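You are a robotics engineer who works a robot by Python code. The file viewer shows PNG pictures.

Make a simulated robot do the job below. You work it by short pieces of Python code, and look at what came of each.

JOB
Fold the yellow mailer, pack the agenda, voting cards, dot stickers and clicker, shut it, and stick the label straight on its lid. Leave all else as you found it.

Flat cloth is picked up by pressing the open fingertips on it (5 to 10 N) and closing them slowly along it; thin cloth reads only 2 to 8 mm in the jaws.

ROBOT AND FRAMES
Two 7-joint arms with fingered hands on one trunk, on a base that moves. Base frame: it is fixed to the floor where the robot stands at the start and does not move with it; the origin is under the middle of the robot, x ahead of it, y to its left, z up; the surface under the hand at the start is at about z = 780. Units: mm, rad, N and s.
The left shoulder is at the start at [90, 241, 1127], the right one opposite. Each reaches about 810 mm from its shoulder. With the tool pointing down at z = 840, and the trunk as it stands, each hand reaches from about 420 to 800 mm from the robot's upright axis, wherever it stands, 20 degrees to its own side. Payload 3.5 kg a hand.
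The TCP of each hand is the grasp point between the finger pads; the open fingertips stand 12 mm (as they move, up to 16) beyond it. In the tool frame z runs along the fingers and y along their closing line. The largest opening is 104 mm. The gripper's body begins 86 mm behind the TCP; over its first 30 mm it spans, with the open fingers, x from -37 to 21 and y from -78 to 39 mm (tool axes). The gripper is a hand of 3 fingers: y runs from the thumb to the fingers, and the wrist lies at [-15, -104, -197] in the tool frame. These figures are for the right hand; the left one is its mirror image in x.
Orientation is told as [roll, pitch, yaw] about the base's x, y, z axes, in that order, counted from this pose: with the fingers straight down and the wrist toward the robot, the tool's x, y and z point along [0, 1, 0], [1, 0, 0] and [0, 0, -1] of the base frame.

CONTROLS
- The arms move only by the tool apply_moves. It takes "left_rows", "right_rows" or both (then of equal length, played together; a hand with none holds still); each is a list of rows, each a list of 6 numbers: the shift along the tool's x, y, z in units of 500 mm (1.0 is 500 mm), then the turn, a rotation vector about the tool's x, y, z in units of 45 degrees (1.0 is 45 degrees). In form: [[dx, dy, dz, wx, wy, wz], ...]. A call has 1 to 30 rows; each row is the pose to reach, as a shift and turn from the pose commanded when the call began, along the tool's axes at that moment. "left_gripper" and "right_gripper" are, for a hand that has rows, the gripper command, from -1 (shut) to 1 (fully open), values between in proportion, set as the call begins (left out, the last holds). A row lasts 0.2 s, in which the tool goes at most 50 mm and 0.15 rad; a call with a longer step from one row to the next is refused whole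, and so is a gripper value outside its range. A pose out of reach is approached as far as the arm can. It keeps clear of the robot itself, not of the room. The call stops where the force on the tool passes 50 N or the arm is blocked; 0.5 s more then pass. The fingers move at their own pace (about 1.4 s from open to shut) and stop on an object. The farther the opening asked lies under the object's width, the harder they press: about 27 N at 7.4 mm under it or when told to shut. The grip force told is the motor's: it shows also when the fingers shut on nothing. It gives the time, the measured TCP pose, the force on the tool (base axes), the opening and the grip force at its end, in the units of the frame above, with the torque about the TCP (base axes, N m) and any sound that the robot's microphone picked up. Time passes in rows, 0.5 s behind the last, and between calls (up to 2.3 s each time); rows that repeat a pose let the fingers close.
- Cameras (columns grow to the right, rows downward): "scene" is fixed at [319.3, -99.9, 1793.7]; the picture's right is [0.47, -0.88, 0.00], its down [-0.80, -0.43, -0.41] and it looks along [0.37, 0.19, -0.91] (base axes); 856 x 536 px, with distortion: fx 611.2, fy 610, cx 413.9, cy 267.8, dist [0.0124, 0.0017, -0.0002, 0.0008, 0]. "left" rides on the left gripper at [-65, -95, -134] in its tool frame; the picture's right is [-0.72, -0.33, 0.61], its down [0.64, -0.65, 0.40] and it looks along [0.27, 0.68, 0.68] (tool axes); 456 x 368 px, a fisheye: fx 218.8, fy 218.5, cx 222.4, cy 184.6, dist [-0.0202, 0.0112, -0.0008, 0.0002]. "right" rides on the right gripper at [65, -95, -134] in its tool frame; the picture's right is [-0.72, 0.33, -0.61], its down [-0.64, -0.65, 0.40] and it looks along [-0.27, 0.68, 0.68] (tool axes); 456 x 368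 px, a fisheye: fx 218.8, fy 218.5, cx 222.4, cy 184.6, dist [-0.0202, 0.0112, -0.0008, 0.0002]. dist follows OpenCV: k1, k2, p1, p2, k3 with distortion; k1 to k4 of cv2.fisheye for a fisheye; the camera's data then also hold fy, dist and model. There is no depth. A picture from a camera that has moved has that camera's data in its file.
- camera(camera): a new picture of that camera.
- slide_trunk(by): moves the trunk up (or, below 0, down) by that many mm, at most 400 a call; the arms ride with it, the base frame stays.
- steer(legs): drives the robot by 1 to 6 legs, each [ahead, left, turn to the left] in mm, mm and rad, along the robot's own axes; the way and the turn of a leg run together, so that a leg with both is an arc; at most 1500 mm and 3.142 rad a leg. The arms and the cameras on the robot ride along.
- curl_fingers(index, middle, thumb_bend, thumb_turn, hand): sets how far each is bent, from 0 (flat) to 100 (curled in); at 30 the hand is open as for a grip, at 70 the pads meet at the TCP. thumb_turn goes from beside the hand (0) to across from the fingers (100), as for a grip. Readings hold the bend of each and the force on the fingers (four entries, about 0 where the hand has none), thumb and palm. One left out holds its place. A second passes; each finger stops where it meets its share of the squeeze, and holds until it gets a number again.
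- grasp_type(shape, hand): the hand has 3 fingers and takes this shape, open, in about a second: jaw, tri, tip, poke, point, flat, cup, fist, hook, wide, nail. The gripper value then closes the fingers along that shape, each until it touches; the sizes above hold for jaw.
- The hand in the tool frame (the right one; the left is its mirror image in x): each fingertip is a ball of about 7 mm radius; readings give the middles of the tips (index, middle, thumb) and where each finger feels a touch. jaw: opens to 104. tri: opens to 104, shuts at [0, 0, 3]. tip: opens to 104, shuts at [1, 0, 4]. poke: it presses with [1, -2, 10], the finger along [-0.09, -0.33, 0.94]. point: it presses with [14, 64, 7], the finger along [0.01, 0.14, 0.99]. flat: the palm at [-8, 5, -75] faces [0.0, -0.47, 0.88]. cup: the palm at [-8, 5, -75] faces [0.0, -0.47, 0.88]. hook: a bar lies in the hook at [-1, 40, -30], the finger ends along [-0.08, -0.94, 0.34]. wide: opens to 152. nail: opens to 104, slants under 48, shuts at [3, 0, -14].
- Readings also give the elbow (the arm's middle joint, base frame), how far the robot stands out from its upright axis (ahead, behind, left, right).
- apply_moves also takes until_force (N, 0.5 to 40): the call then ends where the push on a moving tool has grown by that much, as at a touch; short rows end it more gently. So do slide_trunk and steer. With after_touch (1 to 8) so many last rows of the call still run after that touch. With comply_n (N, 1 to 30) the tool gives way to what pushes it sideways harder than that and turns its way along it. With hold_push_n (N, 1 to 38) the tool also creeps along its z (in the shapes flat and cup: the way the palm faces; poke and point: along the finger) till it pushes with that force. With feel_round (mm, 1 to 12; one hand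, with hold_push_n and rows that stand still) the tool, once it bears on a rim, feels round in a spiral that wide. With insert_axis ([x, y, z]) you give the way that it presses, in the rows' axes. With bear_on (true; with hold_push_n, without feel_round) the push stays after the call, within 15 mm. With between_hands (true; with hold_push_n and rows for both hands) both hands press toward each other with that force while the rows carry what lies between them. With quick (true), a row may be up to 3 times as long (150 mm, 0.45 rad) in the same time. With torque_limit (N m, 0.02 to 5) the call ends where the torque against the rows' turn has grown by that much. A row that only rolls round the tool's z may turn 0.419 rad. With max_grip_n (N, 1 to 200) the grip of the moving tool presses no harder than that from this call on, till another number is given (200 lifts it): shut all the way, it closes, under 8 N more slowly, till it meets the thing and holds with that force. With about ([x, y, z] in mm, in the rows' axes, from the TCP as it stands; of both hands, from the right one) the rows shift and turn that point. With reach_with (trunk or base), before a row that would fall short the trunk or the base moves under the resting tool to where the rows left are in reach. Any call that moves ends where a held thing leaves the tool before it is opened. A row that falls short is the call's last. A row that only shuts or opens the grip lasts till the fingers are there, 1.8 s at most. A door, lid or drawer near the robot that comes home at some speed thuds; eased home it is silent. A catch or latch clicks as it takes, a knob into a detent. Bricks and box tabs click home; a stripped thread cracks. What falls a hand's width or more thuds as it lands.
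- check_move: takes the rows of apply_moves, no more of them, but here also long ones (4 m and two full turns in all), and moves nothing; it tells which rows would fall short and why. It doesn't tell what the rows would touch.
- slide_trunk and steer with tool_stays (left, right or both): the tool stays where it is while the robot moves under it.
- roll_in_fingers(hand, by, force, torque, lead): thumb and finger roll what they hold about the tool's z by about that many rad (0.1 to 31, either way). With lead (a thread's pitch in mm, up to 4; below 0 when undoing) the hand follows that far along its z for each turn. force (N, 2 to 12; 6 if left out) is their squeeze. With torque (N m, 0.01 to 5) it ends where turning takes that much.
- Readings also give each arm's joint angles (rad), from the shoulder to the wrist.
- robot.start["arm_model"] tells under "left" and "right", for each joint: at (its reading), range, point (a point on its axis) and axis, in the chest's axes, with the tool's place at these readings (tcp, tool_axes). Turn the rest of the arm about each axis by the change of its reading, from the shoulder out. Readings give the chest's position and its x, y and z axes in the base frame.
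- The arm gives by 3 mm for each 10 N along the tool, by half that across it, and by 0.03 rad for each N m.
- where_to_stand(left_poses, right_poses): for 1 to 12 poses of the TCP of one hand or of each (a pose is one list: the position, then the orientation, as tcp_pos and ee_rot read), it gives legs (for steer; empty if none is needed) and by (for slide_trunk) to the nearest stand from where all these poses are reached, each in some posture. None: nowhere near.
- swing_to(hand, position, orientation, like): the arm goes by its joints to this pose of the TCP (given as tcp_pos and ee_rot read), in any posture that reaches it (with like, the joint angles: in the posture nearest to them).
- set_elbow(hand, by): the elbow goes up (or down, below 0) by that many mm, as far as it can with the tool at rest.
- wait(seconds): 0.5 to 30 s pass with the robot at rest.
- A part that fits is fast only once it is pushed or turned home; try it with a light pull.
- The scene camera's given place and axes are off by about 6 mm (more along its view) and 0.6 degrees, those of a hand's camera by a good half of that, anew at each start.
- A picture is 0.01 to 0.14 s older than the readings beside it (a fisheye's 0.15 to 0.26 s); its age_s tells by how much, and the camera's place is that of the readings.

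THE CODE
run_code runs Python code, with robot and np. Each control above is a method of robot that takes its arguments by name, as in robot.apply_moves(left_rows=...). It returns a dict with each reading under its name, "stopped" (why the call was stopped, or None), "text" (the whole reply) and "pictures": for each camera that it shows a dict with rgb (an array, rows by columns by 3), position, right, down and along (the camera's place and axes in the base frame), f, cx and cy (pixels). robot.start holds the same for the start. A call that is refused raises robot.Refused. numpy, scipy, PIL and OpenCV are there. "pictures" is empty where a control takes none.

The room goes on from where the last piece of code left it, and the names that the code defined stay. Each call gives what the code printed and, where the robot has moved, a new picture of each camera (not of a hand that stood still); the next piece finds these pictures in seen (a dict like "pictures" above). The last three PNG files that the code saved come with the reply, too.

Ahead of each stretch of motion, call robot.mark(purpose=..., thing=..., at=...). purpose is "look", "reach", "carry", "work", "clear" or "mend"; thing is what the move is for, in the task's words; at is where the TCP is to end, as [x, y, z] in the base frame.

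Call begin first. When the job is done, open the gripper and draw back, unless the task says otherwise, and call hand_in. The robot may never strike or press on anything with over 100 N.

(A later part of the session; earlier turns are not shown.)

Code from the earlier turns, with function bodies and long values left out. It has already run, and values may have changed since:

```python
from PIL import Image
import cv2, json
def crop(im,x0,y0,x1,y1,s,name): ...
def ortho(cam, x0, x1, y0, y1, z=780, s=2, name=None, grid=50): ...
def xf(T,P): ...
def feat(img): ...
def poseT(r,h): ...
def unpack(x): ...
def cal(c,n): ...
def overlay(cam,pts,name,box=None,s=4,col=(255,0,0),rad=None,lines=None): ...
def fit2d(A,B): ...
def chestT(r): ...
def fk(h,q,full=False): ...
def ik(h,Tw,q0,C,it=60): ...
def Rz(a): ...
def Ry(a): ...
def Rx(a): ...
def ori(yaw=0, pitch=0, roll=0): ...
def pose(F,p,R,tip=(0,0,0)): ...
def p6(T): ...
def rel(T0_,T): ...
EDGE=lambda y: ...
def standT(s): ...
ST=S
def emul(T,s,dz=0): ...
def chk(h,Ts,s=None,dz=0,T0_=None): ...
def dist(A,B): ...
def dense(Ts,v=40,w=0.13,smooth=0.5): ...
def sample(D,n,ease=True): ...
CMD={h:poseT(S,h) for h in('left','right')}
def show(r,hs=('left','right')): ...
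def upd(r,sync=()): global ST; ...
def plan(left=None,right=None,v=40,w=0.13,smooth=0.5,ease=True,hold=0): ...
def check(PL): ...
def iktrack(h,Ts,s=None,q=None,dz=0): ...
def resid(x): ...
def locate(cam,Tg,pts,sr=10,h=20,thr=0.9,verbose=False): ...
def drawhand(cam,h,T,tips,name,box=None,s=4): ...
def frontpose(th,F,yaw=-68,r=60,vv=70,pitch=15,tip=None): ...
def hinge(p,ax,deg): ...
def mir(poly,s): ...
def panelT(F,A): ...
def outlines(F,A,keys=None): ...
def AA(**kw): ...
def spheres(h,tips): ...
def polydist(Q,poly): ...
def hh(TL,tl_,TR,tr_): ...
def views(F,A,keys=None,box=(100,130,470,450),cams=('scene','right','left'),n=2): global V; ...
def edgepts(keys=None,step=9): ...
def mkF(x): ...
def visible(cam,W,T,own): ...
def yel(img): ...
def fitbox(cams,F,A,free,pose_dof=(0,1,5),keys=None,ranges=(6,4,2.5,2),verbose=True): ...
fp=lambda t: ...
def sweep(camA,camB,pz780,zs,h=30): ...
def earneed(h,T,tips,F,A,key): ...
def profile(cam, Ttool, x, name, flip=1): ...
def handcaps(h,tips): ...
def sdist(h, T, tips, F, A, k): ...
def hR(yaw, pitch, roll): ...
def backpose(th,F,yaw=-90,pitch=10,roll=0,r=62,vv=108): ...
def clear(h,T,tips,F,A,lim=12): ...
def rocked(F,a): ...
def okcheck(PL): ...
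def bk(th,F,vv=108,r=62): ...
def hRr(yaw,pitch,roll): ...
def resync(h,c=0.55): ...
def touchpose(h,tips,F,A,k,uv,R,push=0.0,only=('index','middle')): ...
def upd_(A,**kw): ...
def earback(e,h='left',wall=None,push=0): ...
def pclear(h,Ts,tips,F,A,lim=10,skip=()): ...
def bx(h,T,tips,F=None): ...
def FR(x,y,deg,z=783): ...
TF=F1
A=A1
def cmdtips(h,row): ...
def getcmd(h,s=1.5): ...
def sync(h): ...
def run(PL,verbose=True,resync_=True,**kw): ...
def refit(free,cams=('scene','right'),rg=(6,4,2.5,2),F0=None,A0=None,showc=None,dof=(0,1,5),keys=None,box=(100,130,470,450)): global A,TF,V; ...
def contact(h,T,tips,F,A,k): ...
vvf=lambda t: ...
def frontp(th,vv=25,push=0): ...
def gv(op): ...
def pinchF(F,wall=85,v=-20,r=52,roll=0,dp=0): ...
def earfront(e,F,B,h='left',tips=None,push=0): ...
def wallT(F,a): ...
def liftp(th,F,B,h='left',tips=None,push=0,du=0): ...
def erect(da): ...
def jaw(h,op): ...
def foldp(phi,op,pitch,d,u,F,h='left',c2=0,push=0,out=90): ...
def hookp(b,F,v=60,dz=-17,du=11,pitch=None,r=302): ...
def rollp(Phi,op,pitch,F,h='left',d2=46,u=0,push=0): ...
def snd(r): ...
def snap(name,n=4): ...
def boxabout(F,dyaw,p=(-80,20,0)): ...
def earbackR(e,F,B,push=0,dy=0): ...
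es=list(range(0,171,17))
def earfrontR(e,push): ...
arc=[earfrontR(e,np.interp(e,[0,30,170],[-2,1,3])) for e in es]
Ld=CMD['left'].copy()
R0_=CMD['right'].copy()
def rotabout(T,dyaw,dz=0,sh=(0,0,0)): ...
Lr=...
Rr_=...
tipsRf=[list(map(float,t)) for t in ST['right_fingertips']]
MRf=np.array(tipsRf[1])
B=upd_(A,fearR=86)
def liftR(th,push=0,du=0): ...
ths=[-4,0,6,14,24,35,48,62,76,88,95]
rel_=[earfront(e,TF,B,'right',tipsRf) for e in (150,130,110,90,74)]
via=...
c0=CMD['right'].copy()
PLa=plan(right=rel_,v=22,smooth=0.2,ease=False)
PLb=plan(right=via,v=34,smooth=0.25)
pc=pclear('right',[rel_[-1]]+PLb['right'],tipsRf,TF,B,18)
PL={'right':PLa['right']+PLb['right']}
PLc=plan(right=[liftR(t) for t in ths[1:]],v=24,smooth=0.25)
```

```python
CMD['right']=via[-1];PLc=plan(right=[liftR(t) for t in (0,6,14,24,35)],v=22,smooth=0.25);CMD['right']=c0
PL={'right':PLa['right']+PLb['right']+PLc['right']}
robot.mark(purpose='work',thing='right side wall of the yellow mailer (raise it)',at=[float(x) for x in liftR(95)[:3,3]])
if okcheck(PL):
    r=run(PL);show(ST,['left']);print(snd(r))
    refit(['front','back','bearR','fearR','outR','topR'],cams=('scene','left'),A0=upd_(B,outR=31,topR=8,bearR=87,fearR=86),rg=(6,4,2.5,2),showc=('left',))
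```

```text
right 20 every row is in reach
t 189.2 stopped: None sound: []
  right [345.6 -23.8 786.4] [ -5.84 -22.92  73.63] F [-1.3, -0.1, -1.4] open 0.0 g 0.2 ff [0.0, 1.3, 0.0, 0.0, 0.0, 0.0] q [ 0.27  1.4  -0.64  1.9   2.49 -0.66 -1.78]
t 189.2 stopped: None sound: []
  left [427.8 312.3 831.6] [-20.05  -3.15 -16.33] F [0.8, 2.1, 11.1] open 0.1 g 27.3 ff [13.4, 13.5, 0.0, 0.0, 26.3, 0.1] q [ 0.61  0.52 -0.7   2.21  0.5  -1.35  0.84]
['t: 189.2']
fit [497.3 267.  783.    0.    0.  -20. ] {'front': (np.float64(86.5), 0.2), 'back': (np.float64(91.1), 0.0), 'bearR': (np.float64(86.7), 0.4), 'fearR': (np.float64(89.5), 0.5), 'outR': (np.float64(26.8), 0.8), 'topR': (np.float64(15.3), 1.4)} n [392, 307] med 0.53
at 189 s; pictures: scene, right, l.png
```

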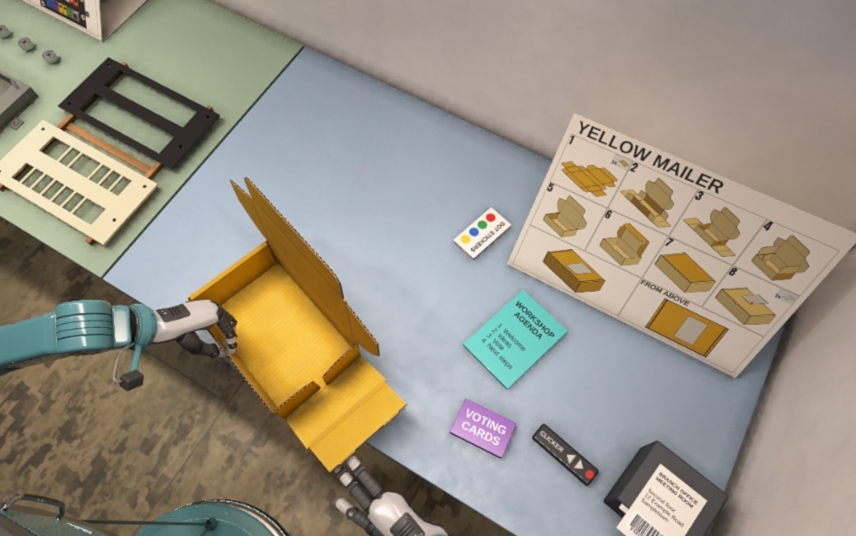

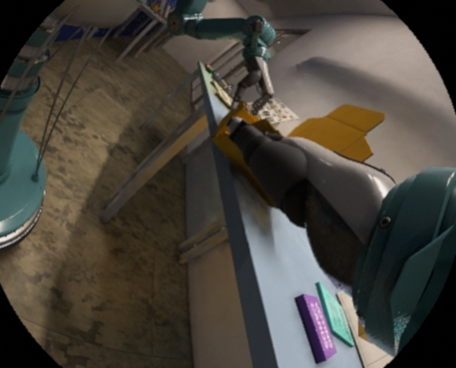

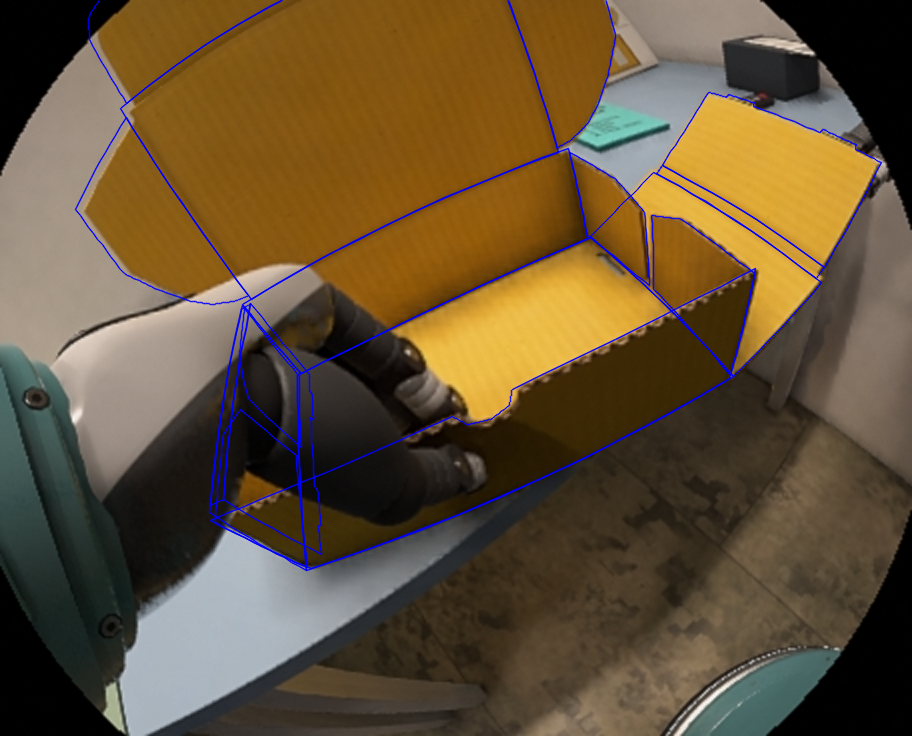

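```python
sync('left')
arc=[liftR(t) for t in (48,62,76,88,95)]
PL=plan(right=arc,v=26,smooth=0.25);n=len(PL['right'])
def erectL(da): return TF@hinge((-80,0,-1.5),(0,1,0),da)@np.linalg.inv(TF)@CMD['left']
PL['left']=[erectL(np.interp(i,[n-4,n-1],[0,3])) for i in range(n)]
if okcheck(PL):
    r=run(PL)
    if not r['stopped']:
        robot.mark(purpose='work',thing='right inner wall of the yellow mailer (roll it over the ears)',at=[float(x) for x in xf(TF,[0,-120,32])])
        r=upd(robot.grasp_type(shape='jaw',hand='right'));sync('right')
        refit(['front','back','bearR','fearR','outR'],cams=('scene','left'),A0=upd_(A,front=89.5,outR=77,topR=1,bearR=89,fearR=89),rg=(8,6,4,2.5,2),showc=('left',))
        OP=66
        way=[foldp(*a,TF,'right')[0] for a in ((0,OP,30,56,-15),(15,OP,37,60,-10),(30,OP,38,60,-6),(45,OP,38,58,-3),(60,OP,38,56,0),(78,OP,38,54,0))]+[rollp(98,OP,33,TF,'right'),rollp(112,OP,23,TF,'right'),rollp(128,OP,12,TF,'right',push=2)]
        TendR=pose(TF,[0,-121,32],ori(90,0))
        PL=plan(right=way,v=18,w=0.08,smooth=0.4)
        print(okcheck({'right':PL['right']+[TendR]}),min(hh(poseT(ST,'left'),ST['left_fingertips'],b,jaw('right',OP))[2] for b in PL['right']))
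        print([ [s for s in clear('right',T,jaw('right',OP),TF,A,30) if s.startswith(('lid','wing','back','tuck'))] for T in way+[TendR]])
```

```text
right 7 every row is in reach
left 7 every row is in reach
t 191.2 stopped: None sound: []
  right [396.   70.4 868.2] [ -0.23 -14.21  72.02] F [0.2, -1.4, -0.8] open 0.0 g 0.1 ff [0.0, 0.9, 0.0, 0.0, 0.0, 0.0] q [ 0.84  1.13 -0.79  2.06  1.75 -0.9  -0.7 ]
  left [429.4 309.4 830.6] [-20.11  -0.52 -16.96] F [-2.0, 0.5, 10.9] open 0.1 g 26.4 ff [12.4, 13.8, 0.1, 0.1, 28.1, 0.1] q [ 0.65  0.5  -0.7   2.17  0.55 -1.39  0.83]
fit [497.2 264.5 783.    0.    0.  -19.5] {'front': (np.float64(88.1), 0.2), 'back': (np.float64(91.1), 0.1), 'bearR': (np.float64(90.7), 0.6), 'fearR': (np.float64(91.7), 0.6), 'outR': (np.float64(81.0), 0.2)} n [422, 345] med 0.87
right 17 every row is in reach
True 93
[[], [], [], [], [], [], [], [], [], ['wingR-wrist 30']]
at 192 s; pictures: scene, right, l.png
```

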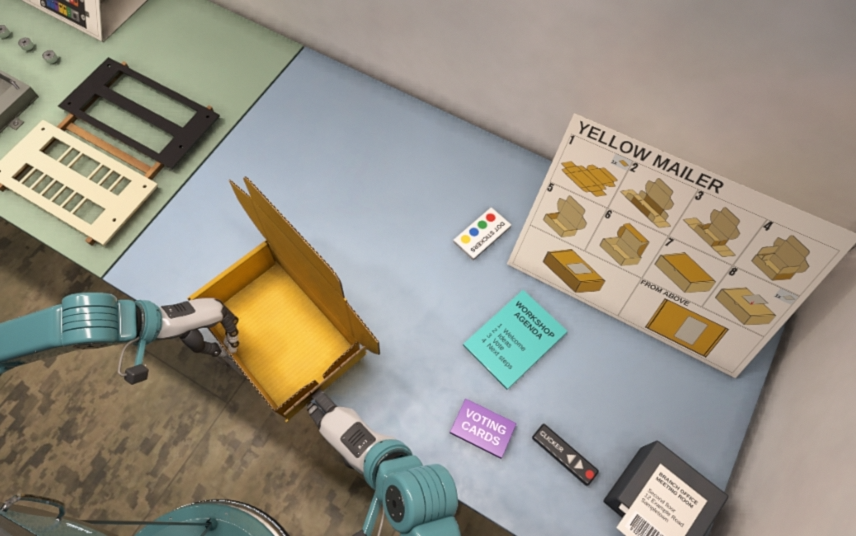

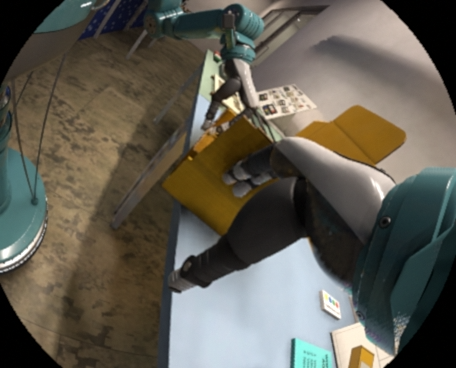

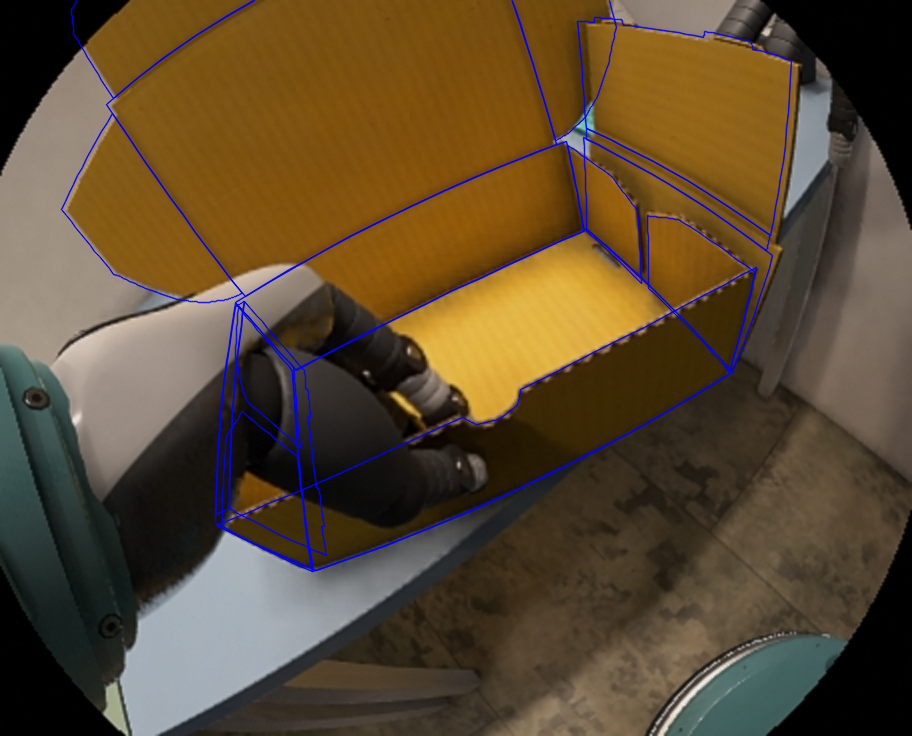

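```python
way=[foldp(*a,TF,'right')[0] for a in ((0,OP,30,56,-26),(15,OP,37,60,-24),(30,OP,38,60,-21),(45,OP,38,58,-16),(60,OP,38,56,-10),(78,OP,38,54,-4))]+[rollp(98,OP,33,TF,'right'),rollp(112,OP,23,TF,'right'),rollp(128,OP,12,TF,'right',push=2)]
PL=plan(right=way,v=18,w=0.08,smooth=0.4)
if okcheck(PL):
    r=run(PL,right_gripper=gv(OP));print(snd(r));show(ST,['left'])
    refit(['front','back','outR','inR'],cams=('scene','left','right'),A0=upd_(A,outR=90,topR=90,inR=36,bearR=90,fearR=90),rg=(6,4,2.5,2),showc=('left','right'))
    print(bx('right',poseT(ST,'right'),ST['right_fingertips']))
```

```text
right 16 every row is in reach
!! off by right [7.27 0.01]
t 196.1 stopped: None sound: []
  right [459.1 163.  831.9] [ -0.29 -12.09  70.42] F [0.9, 1.7, 1.5] open 67.2 g 0.1 ff [1.1, 1.6, 0.0, 0.0, 0.0, 0.0] q [ 1.05  0.76 -1.04  1.84  1.44 -0.89 -0.47]
['t: 196.1']
t 196.1 stopped: None sound: []
  left [429.2 311.3 830.3] [-20.11  -0.4  -16.79] F [-0.7, 2.1, 9.7] open 0.1 g 27.4 ff [10.9, 15.3, 0.1, 0.0, 26.4, 0.1] q [ 0.65  0.5  -0.7   2.17  0.55 -1.39  0.83]
fit [498.2 266.7 783.    0.    0.  -19.3] {'front': (np.float64(89.0), 0.2), 'back': (np.float64(90.0), 0.1), 'outR': (np.float64(88.7), 0.2), 'inR': (np.float64(30.6), 0.4)} n [365, 252, 357] med 0.77
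[[-8.0, -70.0, 54.0], [8.0, -70.0, 54.0], [-3.0, -150.0, 37.0]]
at 196 s; pictures: scene, right, l.png, r.png
```

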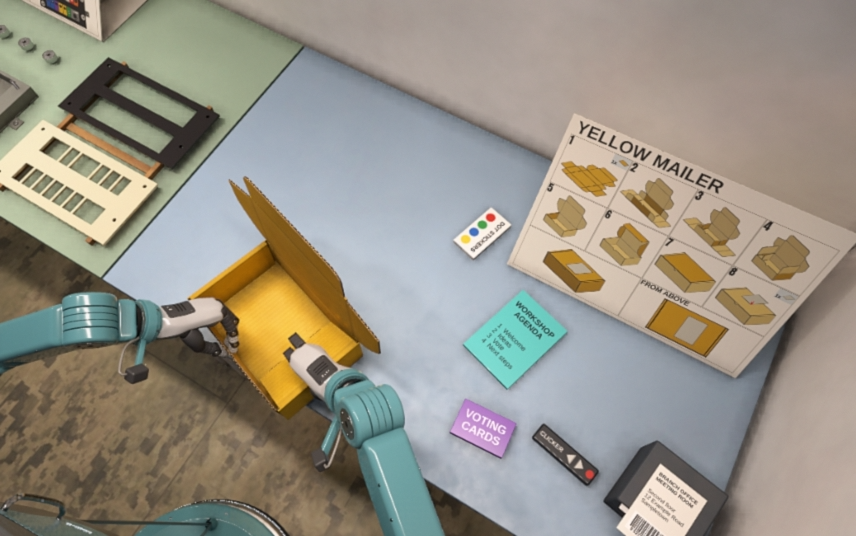

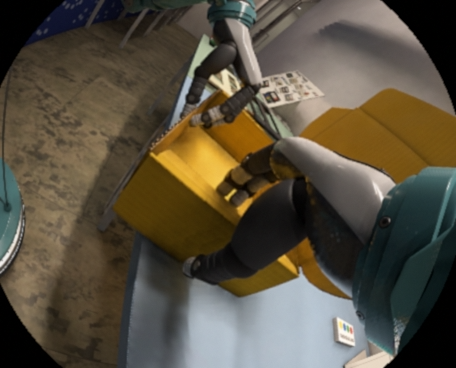

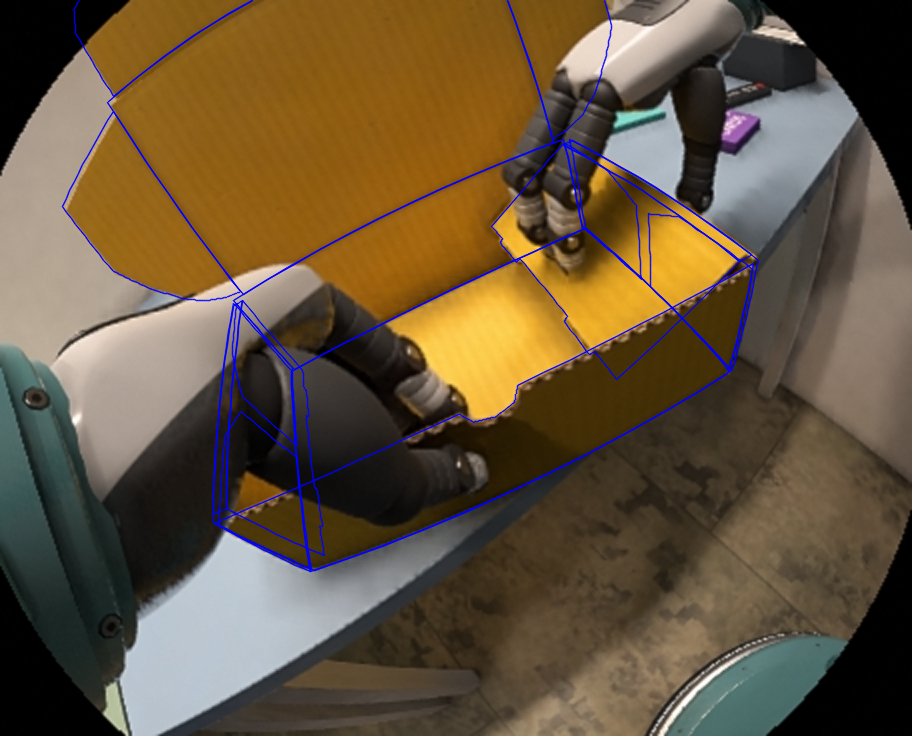

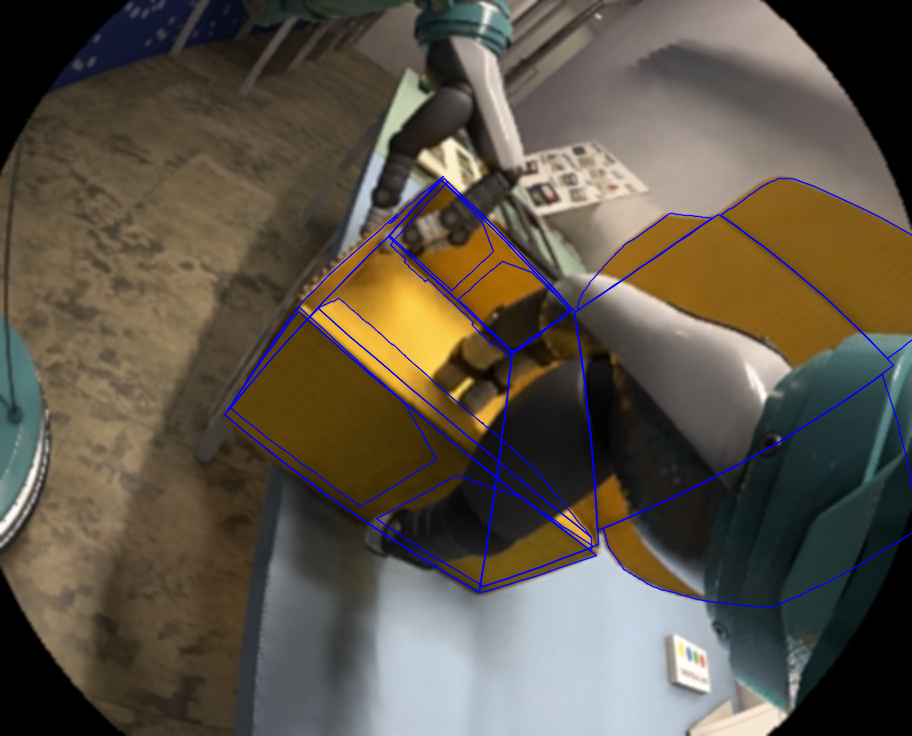

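```python
TendR=pose(TF,[0,-123,32],ori(90,0))
PL=plan(right=[pose(TF,[0,-119,37],ori(90,5)),TendR],v=6,w=0.07,smooth=0.2,ease=False,hold=8)
r=run(PL,right_gripper=-1,max_grip_n=200);print(snd(r))
print(ST['right_fingertips'],ST.get('right_touch'),bx('right',poseT(ST,'right'),ST['right_fingertips']));show(ST,['left'])
for i in range(3):
    tp=ST['right_fingertips']
    if tp[1][1]-tp[2][1]<21.5: break
    r=upd(robot.wait(seconds=0.8));print(snd(r),ST['right_fingertips'],ST['right_finger forces'],ST['right_contact_force'])
V={'left':cal(snap('left',3),'left')};crop(V['left']['rgb'],220,50,420,230,5,'l.png')
```

```text
t 199.0 stopped: None sound: []
  right [458.1 149.8 816.4] [-0.06 -0.29 70.59] F [0.5, 0.3, 1.2] open 51.7 g 0.1 ff [1.2, 0.6, 0.1, 0.1, 0.0, 0.0] q [ 1.15  0.7  -1.12  1.78  1.34 -1.07 -0.37]
['t: 199.0']
[[5.7, 41.0, 3.7], [-10.4, 42.3, 3.6], [-0.1, -23.4, 3.0]] [[7.0, 35.6, 7.8], [-11.4, 36.0, 7.4], None] [[-5.0, -83.0, 30.0], [11.0, -81.0, 30.0], [1.0, -147.0, 30.0]]
t 199.0 stopped: None sound: []
  left [429.7 311.5 830.6] [-20.    -0.34 -16.79] F [2.6, 2.7, 8.8] open 0.1 g 27.0 ff [13.3, 15.0, 0.0, 0.0, 27.6, 0.0] q [ 0.65  0.5  -0.7   2.17  0.55 -1.39  0.83]
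['t: 200.7'] [[5.5, 39.2, 3.5], [-11.1, 40.8, 3.5], [0.7, -16.8, 1.9]] [1.8, 0.4, 0.0, 0.1, 0.1, 0.0] [1.1, 2.2, -0.4]
['t: 201.6'] [[5.9, 36.3, 3.8], [-11.2, 38.1, 4.1], [0.9, -13.6, 1.9]] [1.8, 0.4, 0.0, 0.0, 0.0, 0.1] [0.3, 2.6, 0.4]
['t: 202.5'] [[5.5, 35.9, 3.6], [-12.2, 37.5, 4.6], [1.6, -13.1, 1.8]] [1.9, 0.3, 0.0, 0.0, 0.3, 0.0] [1.0, 1.7, -0.6]
at 203 s; pictures: scene, right, l.png
```

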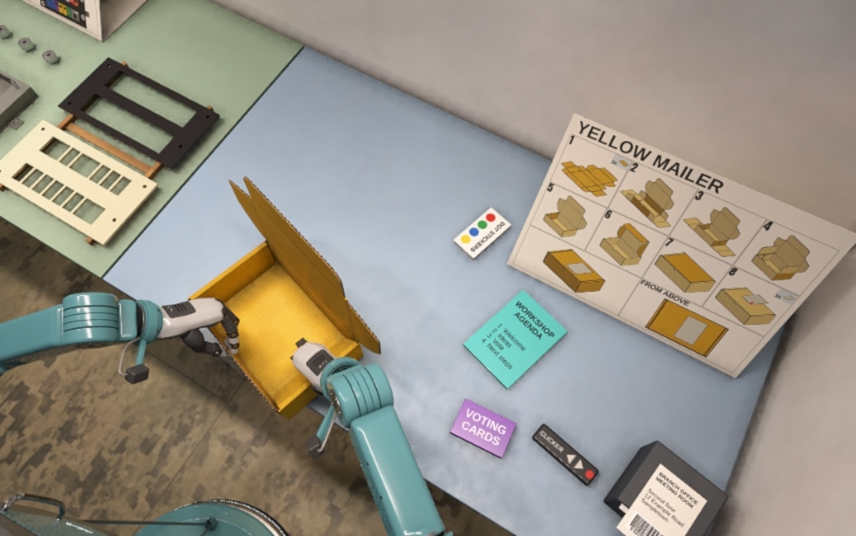

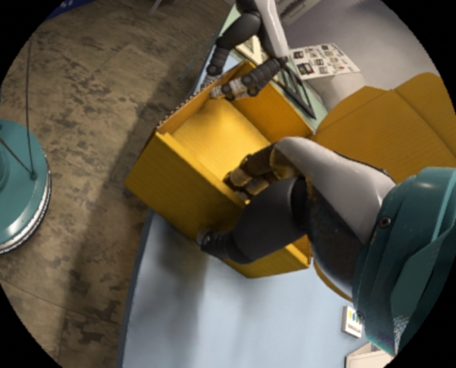

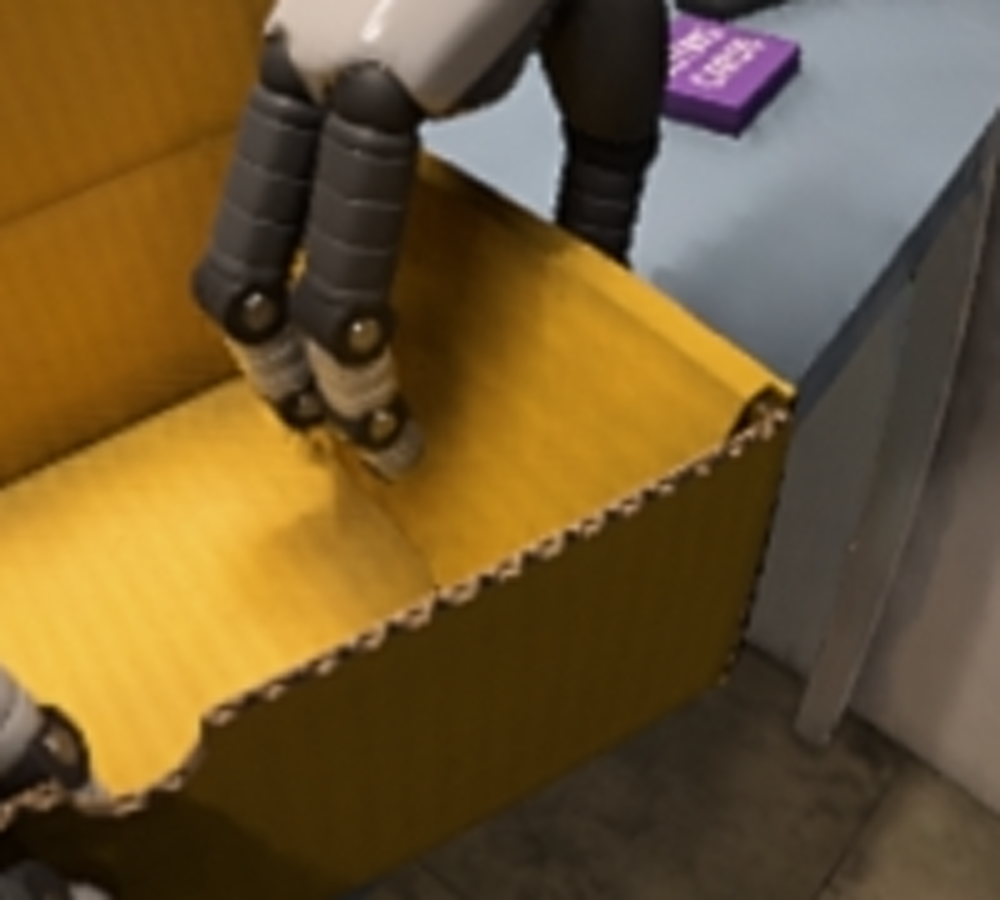

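```python
print(ST['right_opening'],ST['right_grasp_force'],ST['right_bend'],bx('right',poseT(ST,'right'),ST['right_fingertips']))
sync('right');T=CMD['right'].copy();T[:3,3]+=TF[:3,1]*5
r=run({'right':[T,T,T]},right_gripper=gv(1));print(snd(r))
print(ST['right_fingertips'],ST.get('right_touch'),bx('right',poseT(ST,'right'),ST['right_fingertips']));show(ST,['left'])
```

```text
41.1 4.8 [48.0, 47.0, 64.0, 100.0] [[-5.0, -88.0, 30.0], [13.0, -86.0, 29.0], [-1.0, -137.0, 31.0]]
t 203.6 stopped: None sound: []
  right [458.7 152.1 816.2] [ 0.   -0.17 70.53] F [-1.1, -4.5, 0.4] open 36.9 g 11.3 ff [2.1, 0.0, 0.1, 0.0, 6.9, 0.0] q [ 1.15  0.69 -1.12  1.77  1.33 -1.07 -0.36]
['t: 203.6']
[[6.4, 31.3, 4.3], [-11.0, 32.7, 2.6], [-0.3, -12.1, 2.7]] [[6.3, 25.9, 6.5], None, [0.2, -7.3, 2.1]] [[-6.0, -90.0, 29.0], [12.0, -89.0, 31.0], [1.0, -133.0, 30.0]]
t 203.6 stopped: None sound: []
  left [428.4 310.3 830.5] [-20.    -0.46 -16.9 ] F [-1.5, 1.6, 9.9] open 0.1 g 26.9 ff [10.0, 15.1, 0.1, 0.0, 25.7, 0.1] q [ 0.65  0.5  -0.7   2.17  0.55 -1.39  0.83]
at 204 s; pictures: scene, right
```

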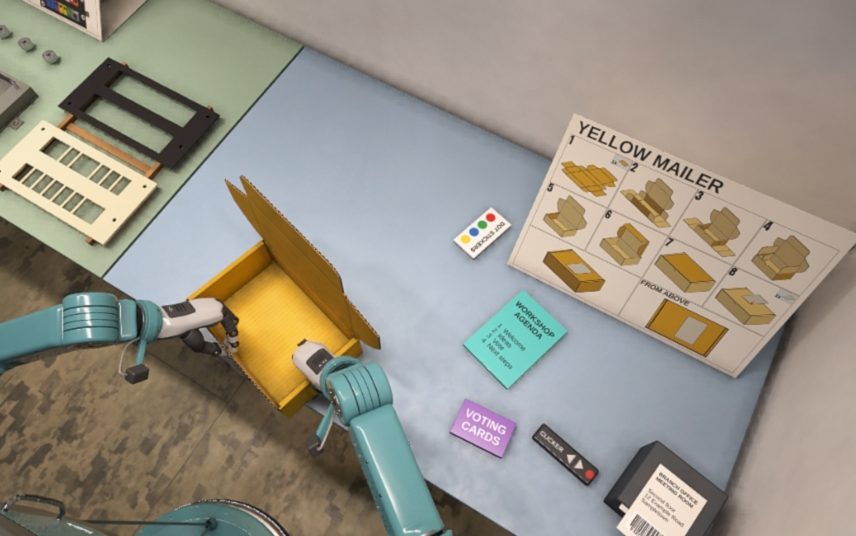

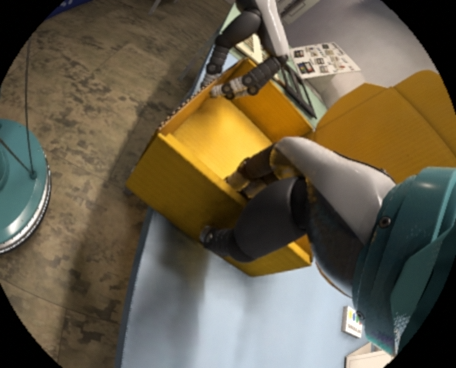

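```python
T0r=CMD['right'].copy();rows=[]
for d in (3,5.5,8,10,12,13,13,13):
    T=T0r.copy();T[:3,3]-=TF[:3,1]*d;rows.append(T)
r=run({'right':rows});print(snd(r))
print(ST['right_fingertips'],ST.get('right_touch'),bx('right',poseT(ST,'right'),ST['right_fingertips']));show(ST,['left'])
V={'left':cal(snap('left',3),'left')};crop(V['left']['rgb'],220,50,420,230,5,'l.png')
```

```text
t 206.4 stopped: None sound: []
  right [454.2 140.1 813.3] [ 0.   -0.17 70.53] F [0.1, -1.8, 0.4] open 21.2 g 27.2 ff [11.0, 2.6, 0.0, 0.0, 16.0, 0.0] q [ 1.13  0.73 -1.11  1.8   1.35 -1.06 -0.39]
['t: 206.4']
[[4.5, 19.3, 1.9], [-11.5, 21.2, 0.8], [1.2, 1.0, -1.6]] [[5.1, 15.3, 1.9], [-11.1, 16.7, 1.0], [0.7, 6.3, -0.8]] [[-4.0, -115.0, 28.0], [12.0, -113.0, 30.0], [-1.0, -133.0, 32.0]]
t 206.4 stopped: None sound: []
  left [429.6 308.5 830.2] [-19.94  -0.4  -16.9 ] F [-1.2, 2.0, 8.6] open 0.1 g 26.9 ff [10.2, 15.4, 0.0, 0.1, 26.4, 0.1] q [ 0.65  0.5  -0.7   2.17  0.55 -1.39  0.83]
at 206 s; pictures: scene, right, l.png
```

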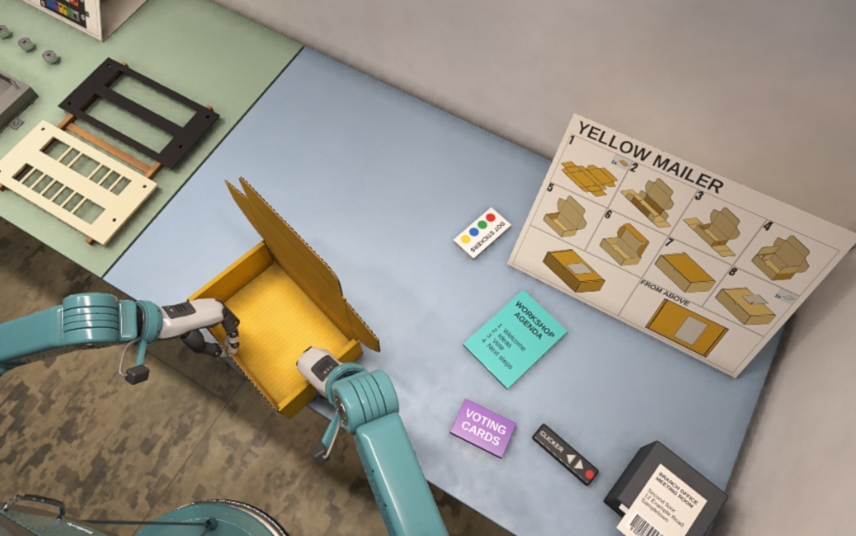

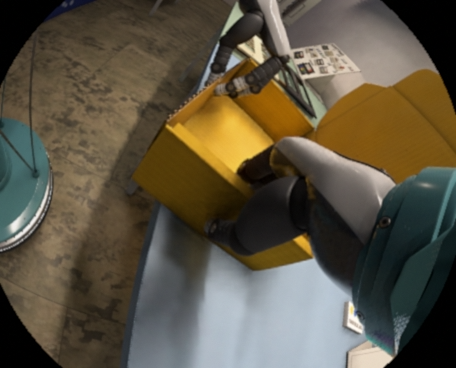

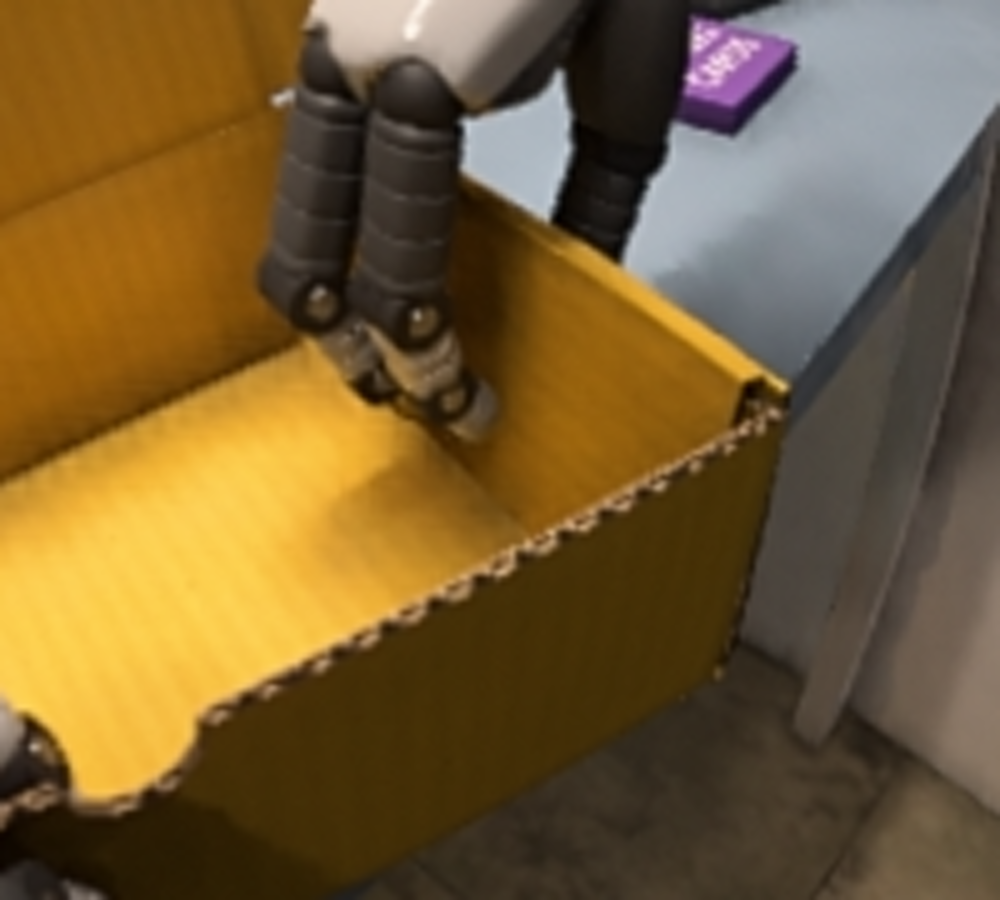

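```python
T0r=CMD['right'].copy();rows=[]
for dz in (4,8,11):
    T=T0r.copy();T[2,3]-=dz;rows.append(T)
r=run({'right':rows});print(snd(r))
tw=np.array(bx('right',poseT(ST,'right'),[t for t in ST.get('right_touch',[]) if t]));print(tw)
r=run({'right':[CMD['right']]*2},right_gripper=gv(46));print(snd(r))
print(ST['right_fingertips'],ST.get('right_touch'),bx('right',poseT(ST,'right'),ST['right_fingertips']))
V={'left':cal(snap('left',3),'left')};crop(V['left']['rgb'],220,50,420,230,5,'l.png')
```

```text
!! off by right [8.07 0.02]
t 207.5 stopped: None sound: []
  right [456.8 141.7 811.3] [-0.46 -0.86 70.36] F [-2.4, -7.7, 15.9] open 17.0 g 27.2 ff [12.8, 4.5, 0.1, 0.0, 25.3, 0.1] q [ 1.12  0.73 -1.11  1.79  1.35 -1.05 -0.39]
['t: 207.5']
[[  -3. -117.   25.]
 [  13. -117.   26.]
 [   1. -127.   28.]]
!! off by right [9.79 0.02]
t 210.5 stopped: None sound: ['heard: click, click']
  right [456.9 139.9 813.1] [-0.46 -0.86 70.36] F [0.4, 0.5, -0.5] open 47.2 g 0.0 ff [0.0, 0.0, 0.0, 0.1, 0.0, 0.0] q [ 1.12  0.73 -1.1   1.8   1.35 -1.05 -0.39]
['t: 210.5', 'heard: click, click']
[[6.5, 30.2, 4.3], [-10.7, 31.0, 3.8], [0.4, -30.9, 3.8]] None [[-3.0, -103.0, 26.0], [14.0, -102.0, 27.0], [2.0, -164.0, 26.0]]
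at 211 s; pictures: scene, right, l.png
```

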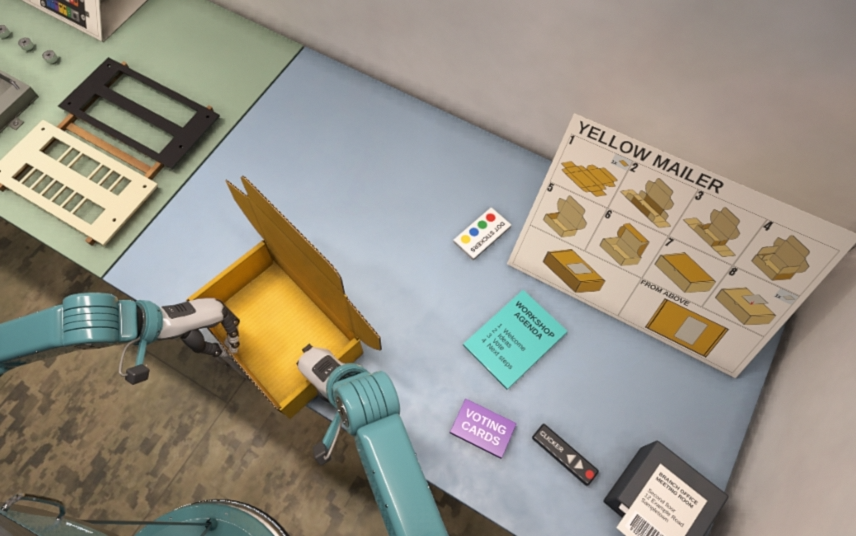

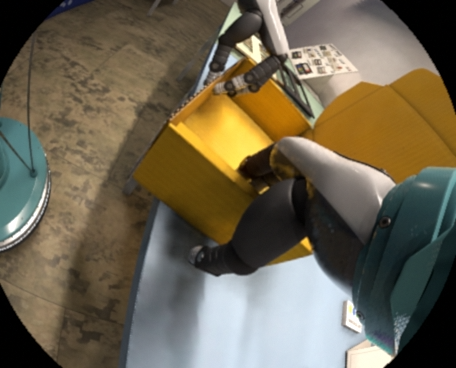

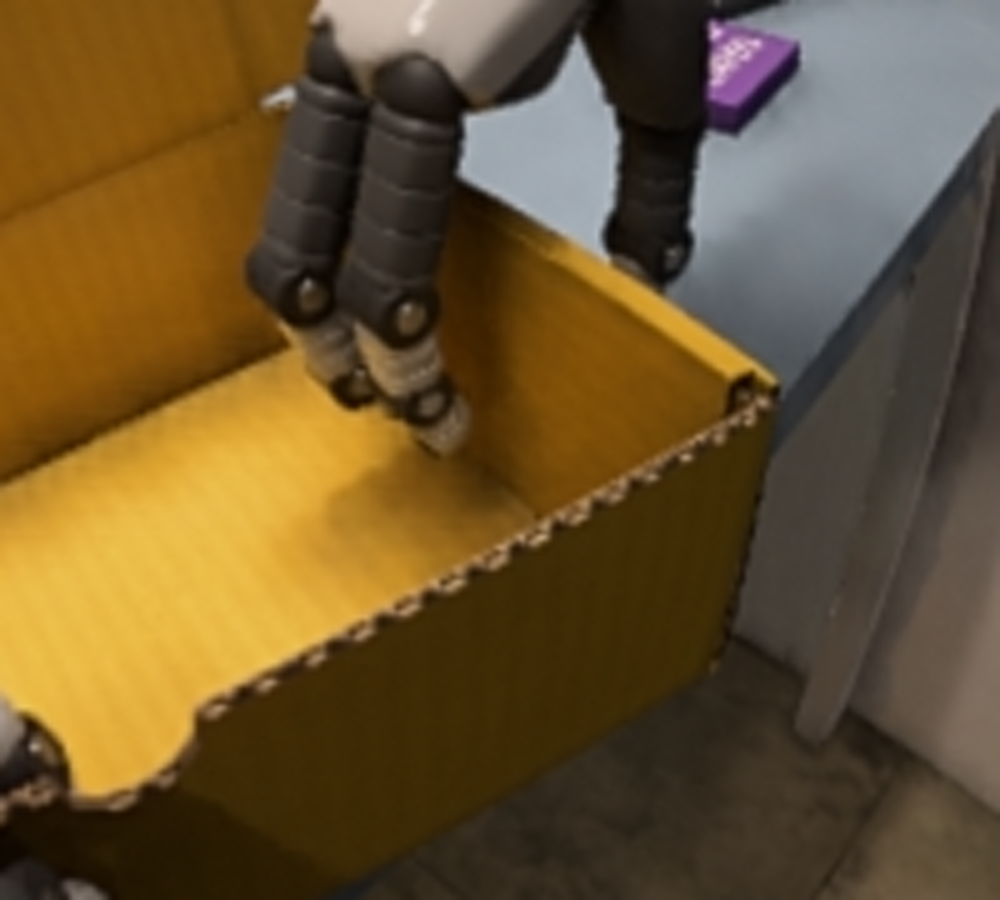

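```python
refit(['front','back','lid'],cams=('scene','left','right'),A0=upd_(A,outR=90.5,topR=90,inR=88,lid=0),rg=(4,2.5,2),showc=())
S2=cal(snap('scene',8),'scene')
im=ortho(S2,440,940,-480,140,z=790,s=2,name='o.png',grid=50)
```

```text
fit [498.1 265.2 783.    0.    0.  -17.8] {'front': (np.float64(88.8), 0.2), 'back': (np.float64(93.4), 0.3), 'lid': (np.float64(-10.5), 0.4)} n [306, 274, 331] med 0.69
at 211 s; pictures: o.png
```

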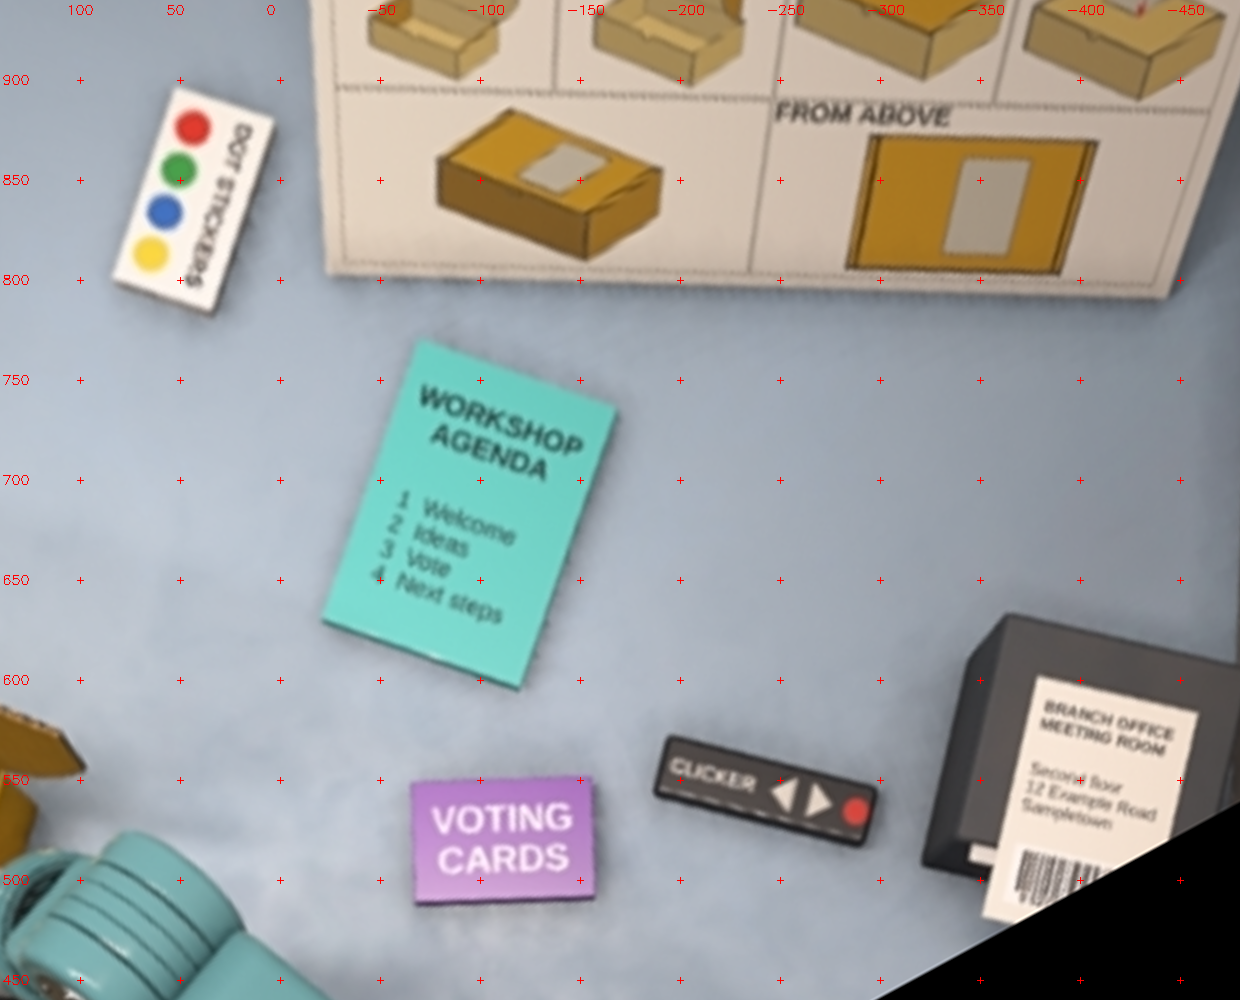

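```python
A=upd_(A,back=90,lid=0,tuck=0,front=90)
refit(['back','lid','tuck','wingL','wingR'],cams=('scene','right'),F0=FR(498,265.5,-18.5),A0=A,showc=('scene','right','left'),box=(30,60,470,450))
print(TF.round(3),np.degrees(np.arctan2(TF[1,0],TF[0,0])));print({k:round(float(v),1) for k,v in A.items()})
Image.fromarray(cv2.resize(V['scene']['rgb'],None,fx=1.8,fy=1.8,interpolation=cv2.INTER_CUBIC)).save('full.png')
```

```text
fit [497.8 264.9 783.    0.    0.  -18.1] {'back': (np.float64(94.5), 0.3), 'lid': (np.float64(-9.8), 0.4), 'tuck': (np.float64(7.4), 0.7), 'wingL': (np.float64(-2.4), 0.6), 'wingR': (np.float64(2.1), 0.9)} n [321, 331] med 0.8
[[  0.95   0.31   0.   497.83]
 [ -0.31   0.95  -0.   264.92]
 [ -0.     0.     1.   783.  ]
 [  0.     0.     0.     1.  ]] -18.11507076269989
{'base': 0.0, 'front': 90.0, 'back': 94.5, 'lid': -9.8, 'tuck': 7.4, 'fearL': 90.0, 'bearL': 90.0, 'outL': 91.0, 'topL': 90.0, 'inL': 88.0, 'wingL': -2.4, 'fearR': 90.0, 'bearR': 90.0, 'outR': 90.5, 'topR': 90.0, 'inR': 88.0, 'wingR': 2.1}
at 211 s; pictures: r.png, l.png, full.png
```

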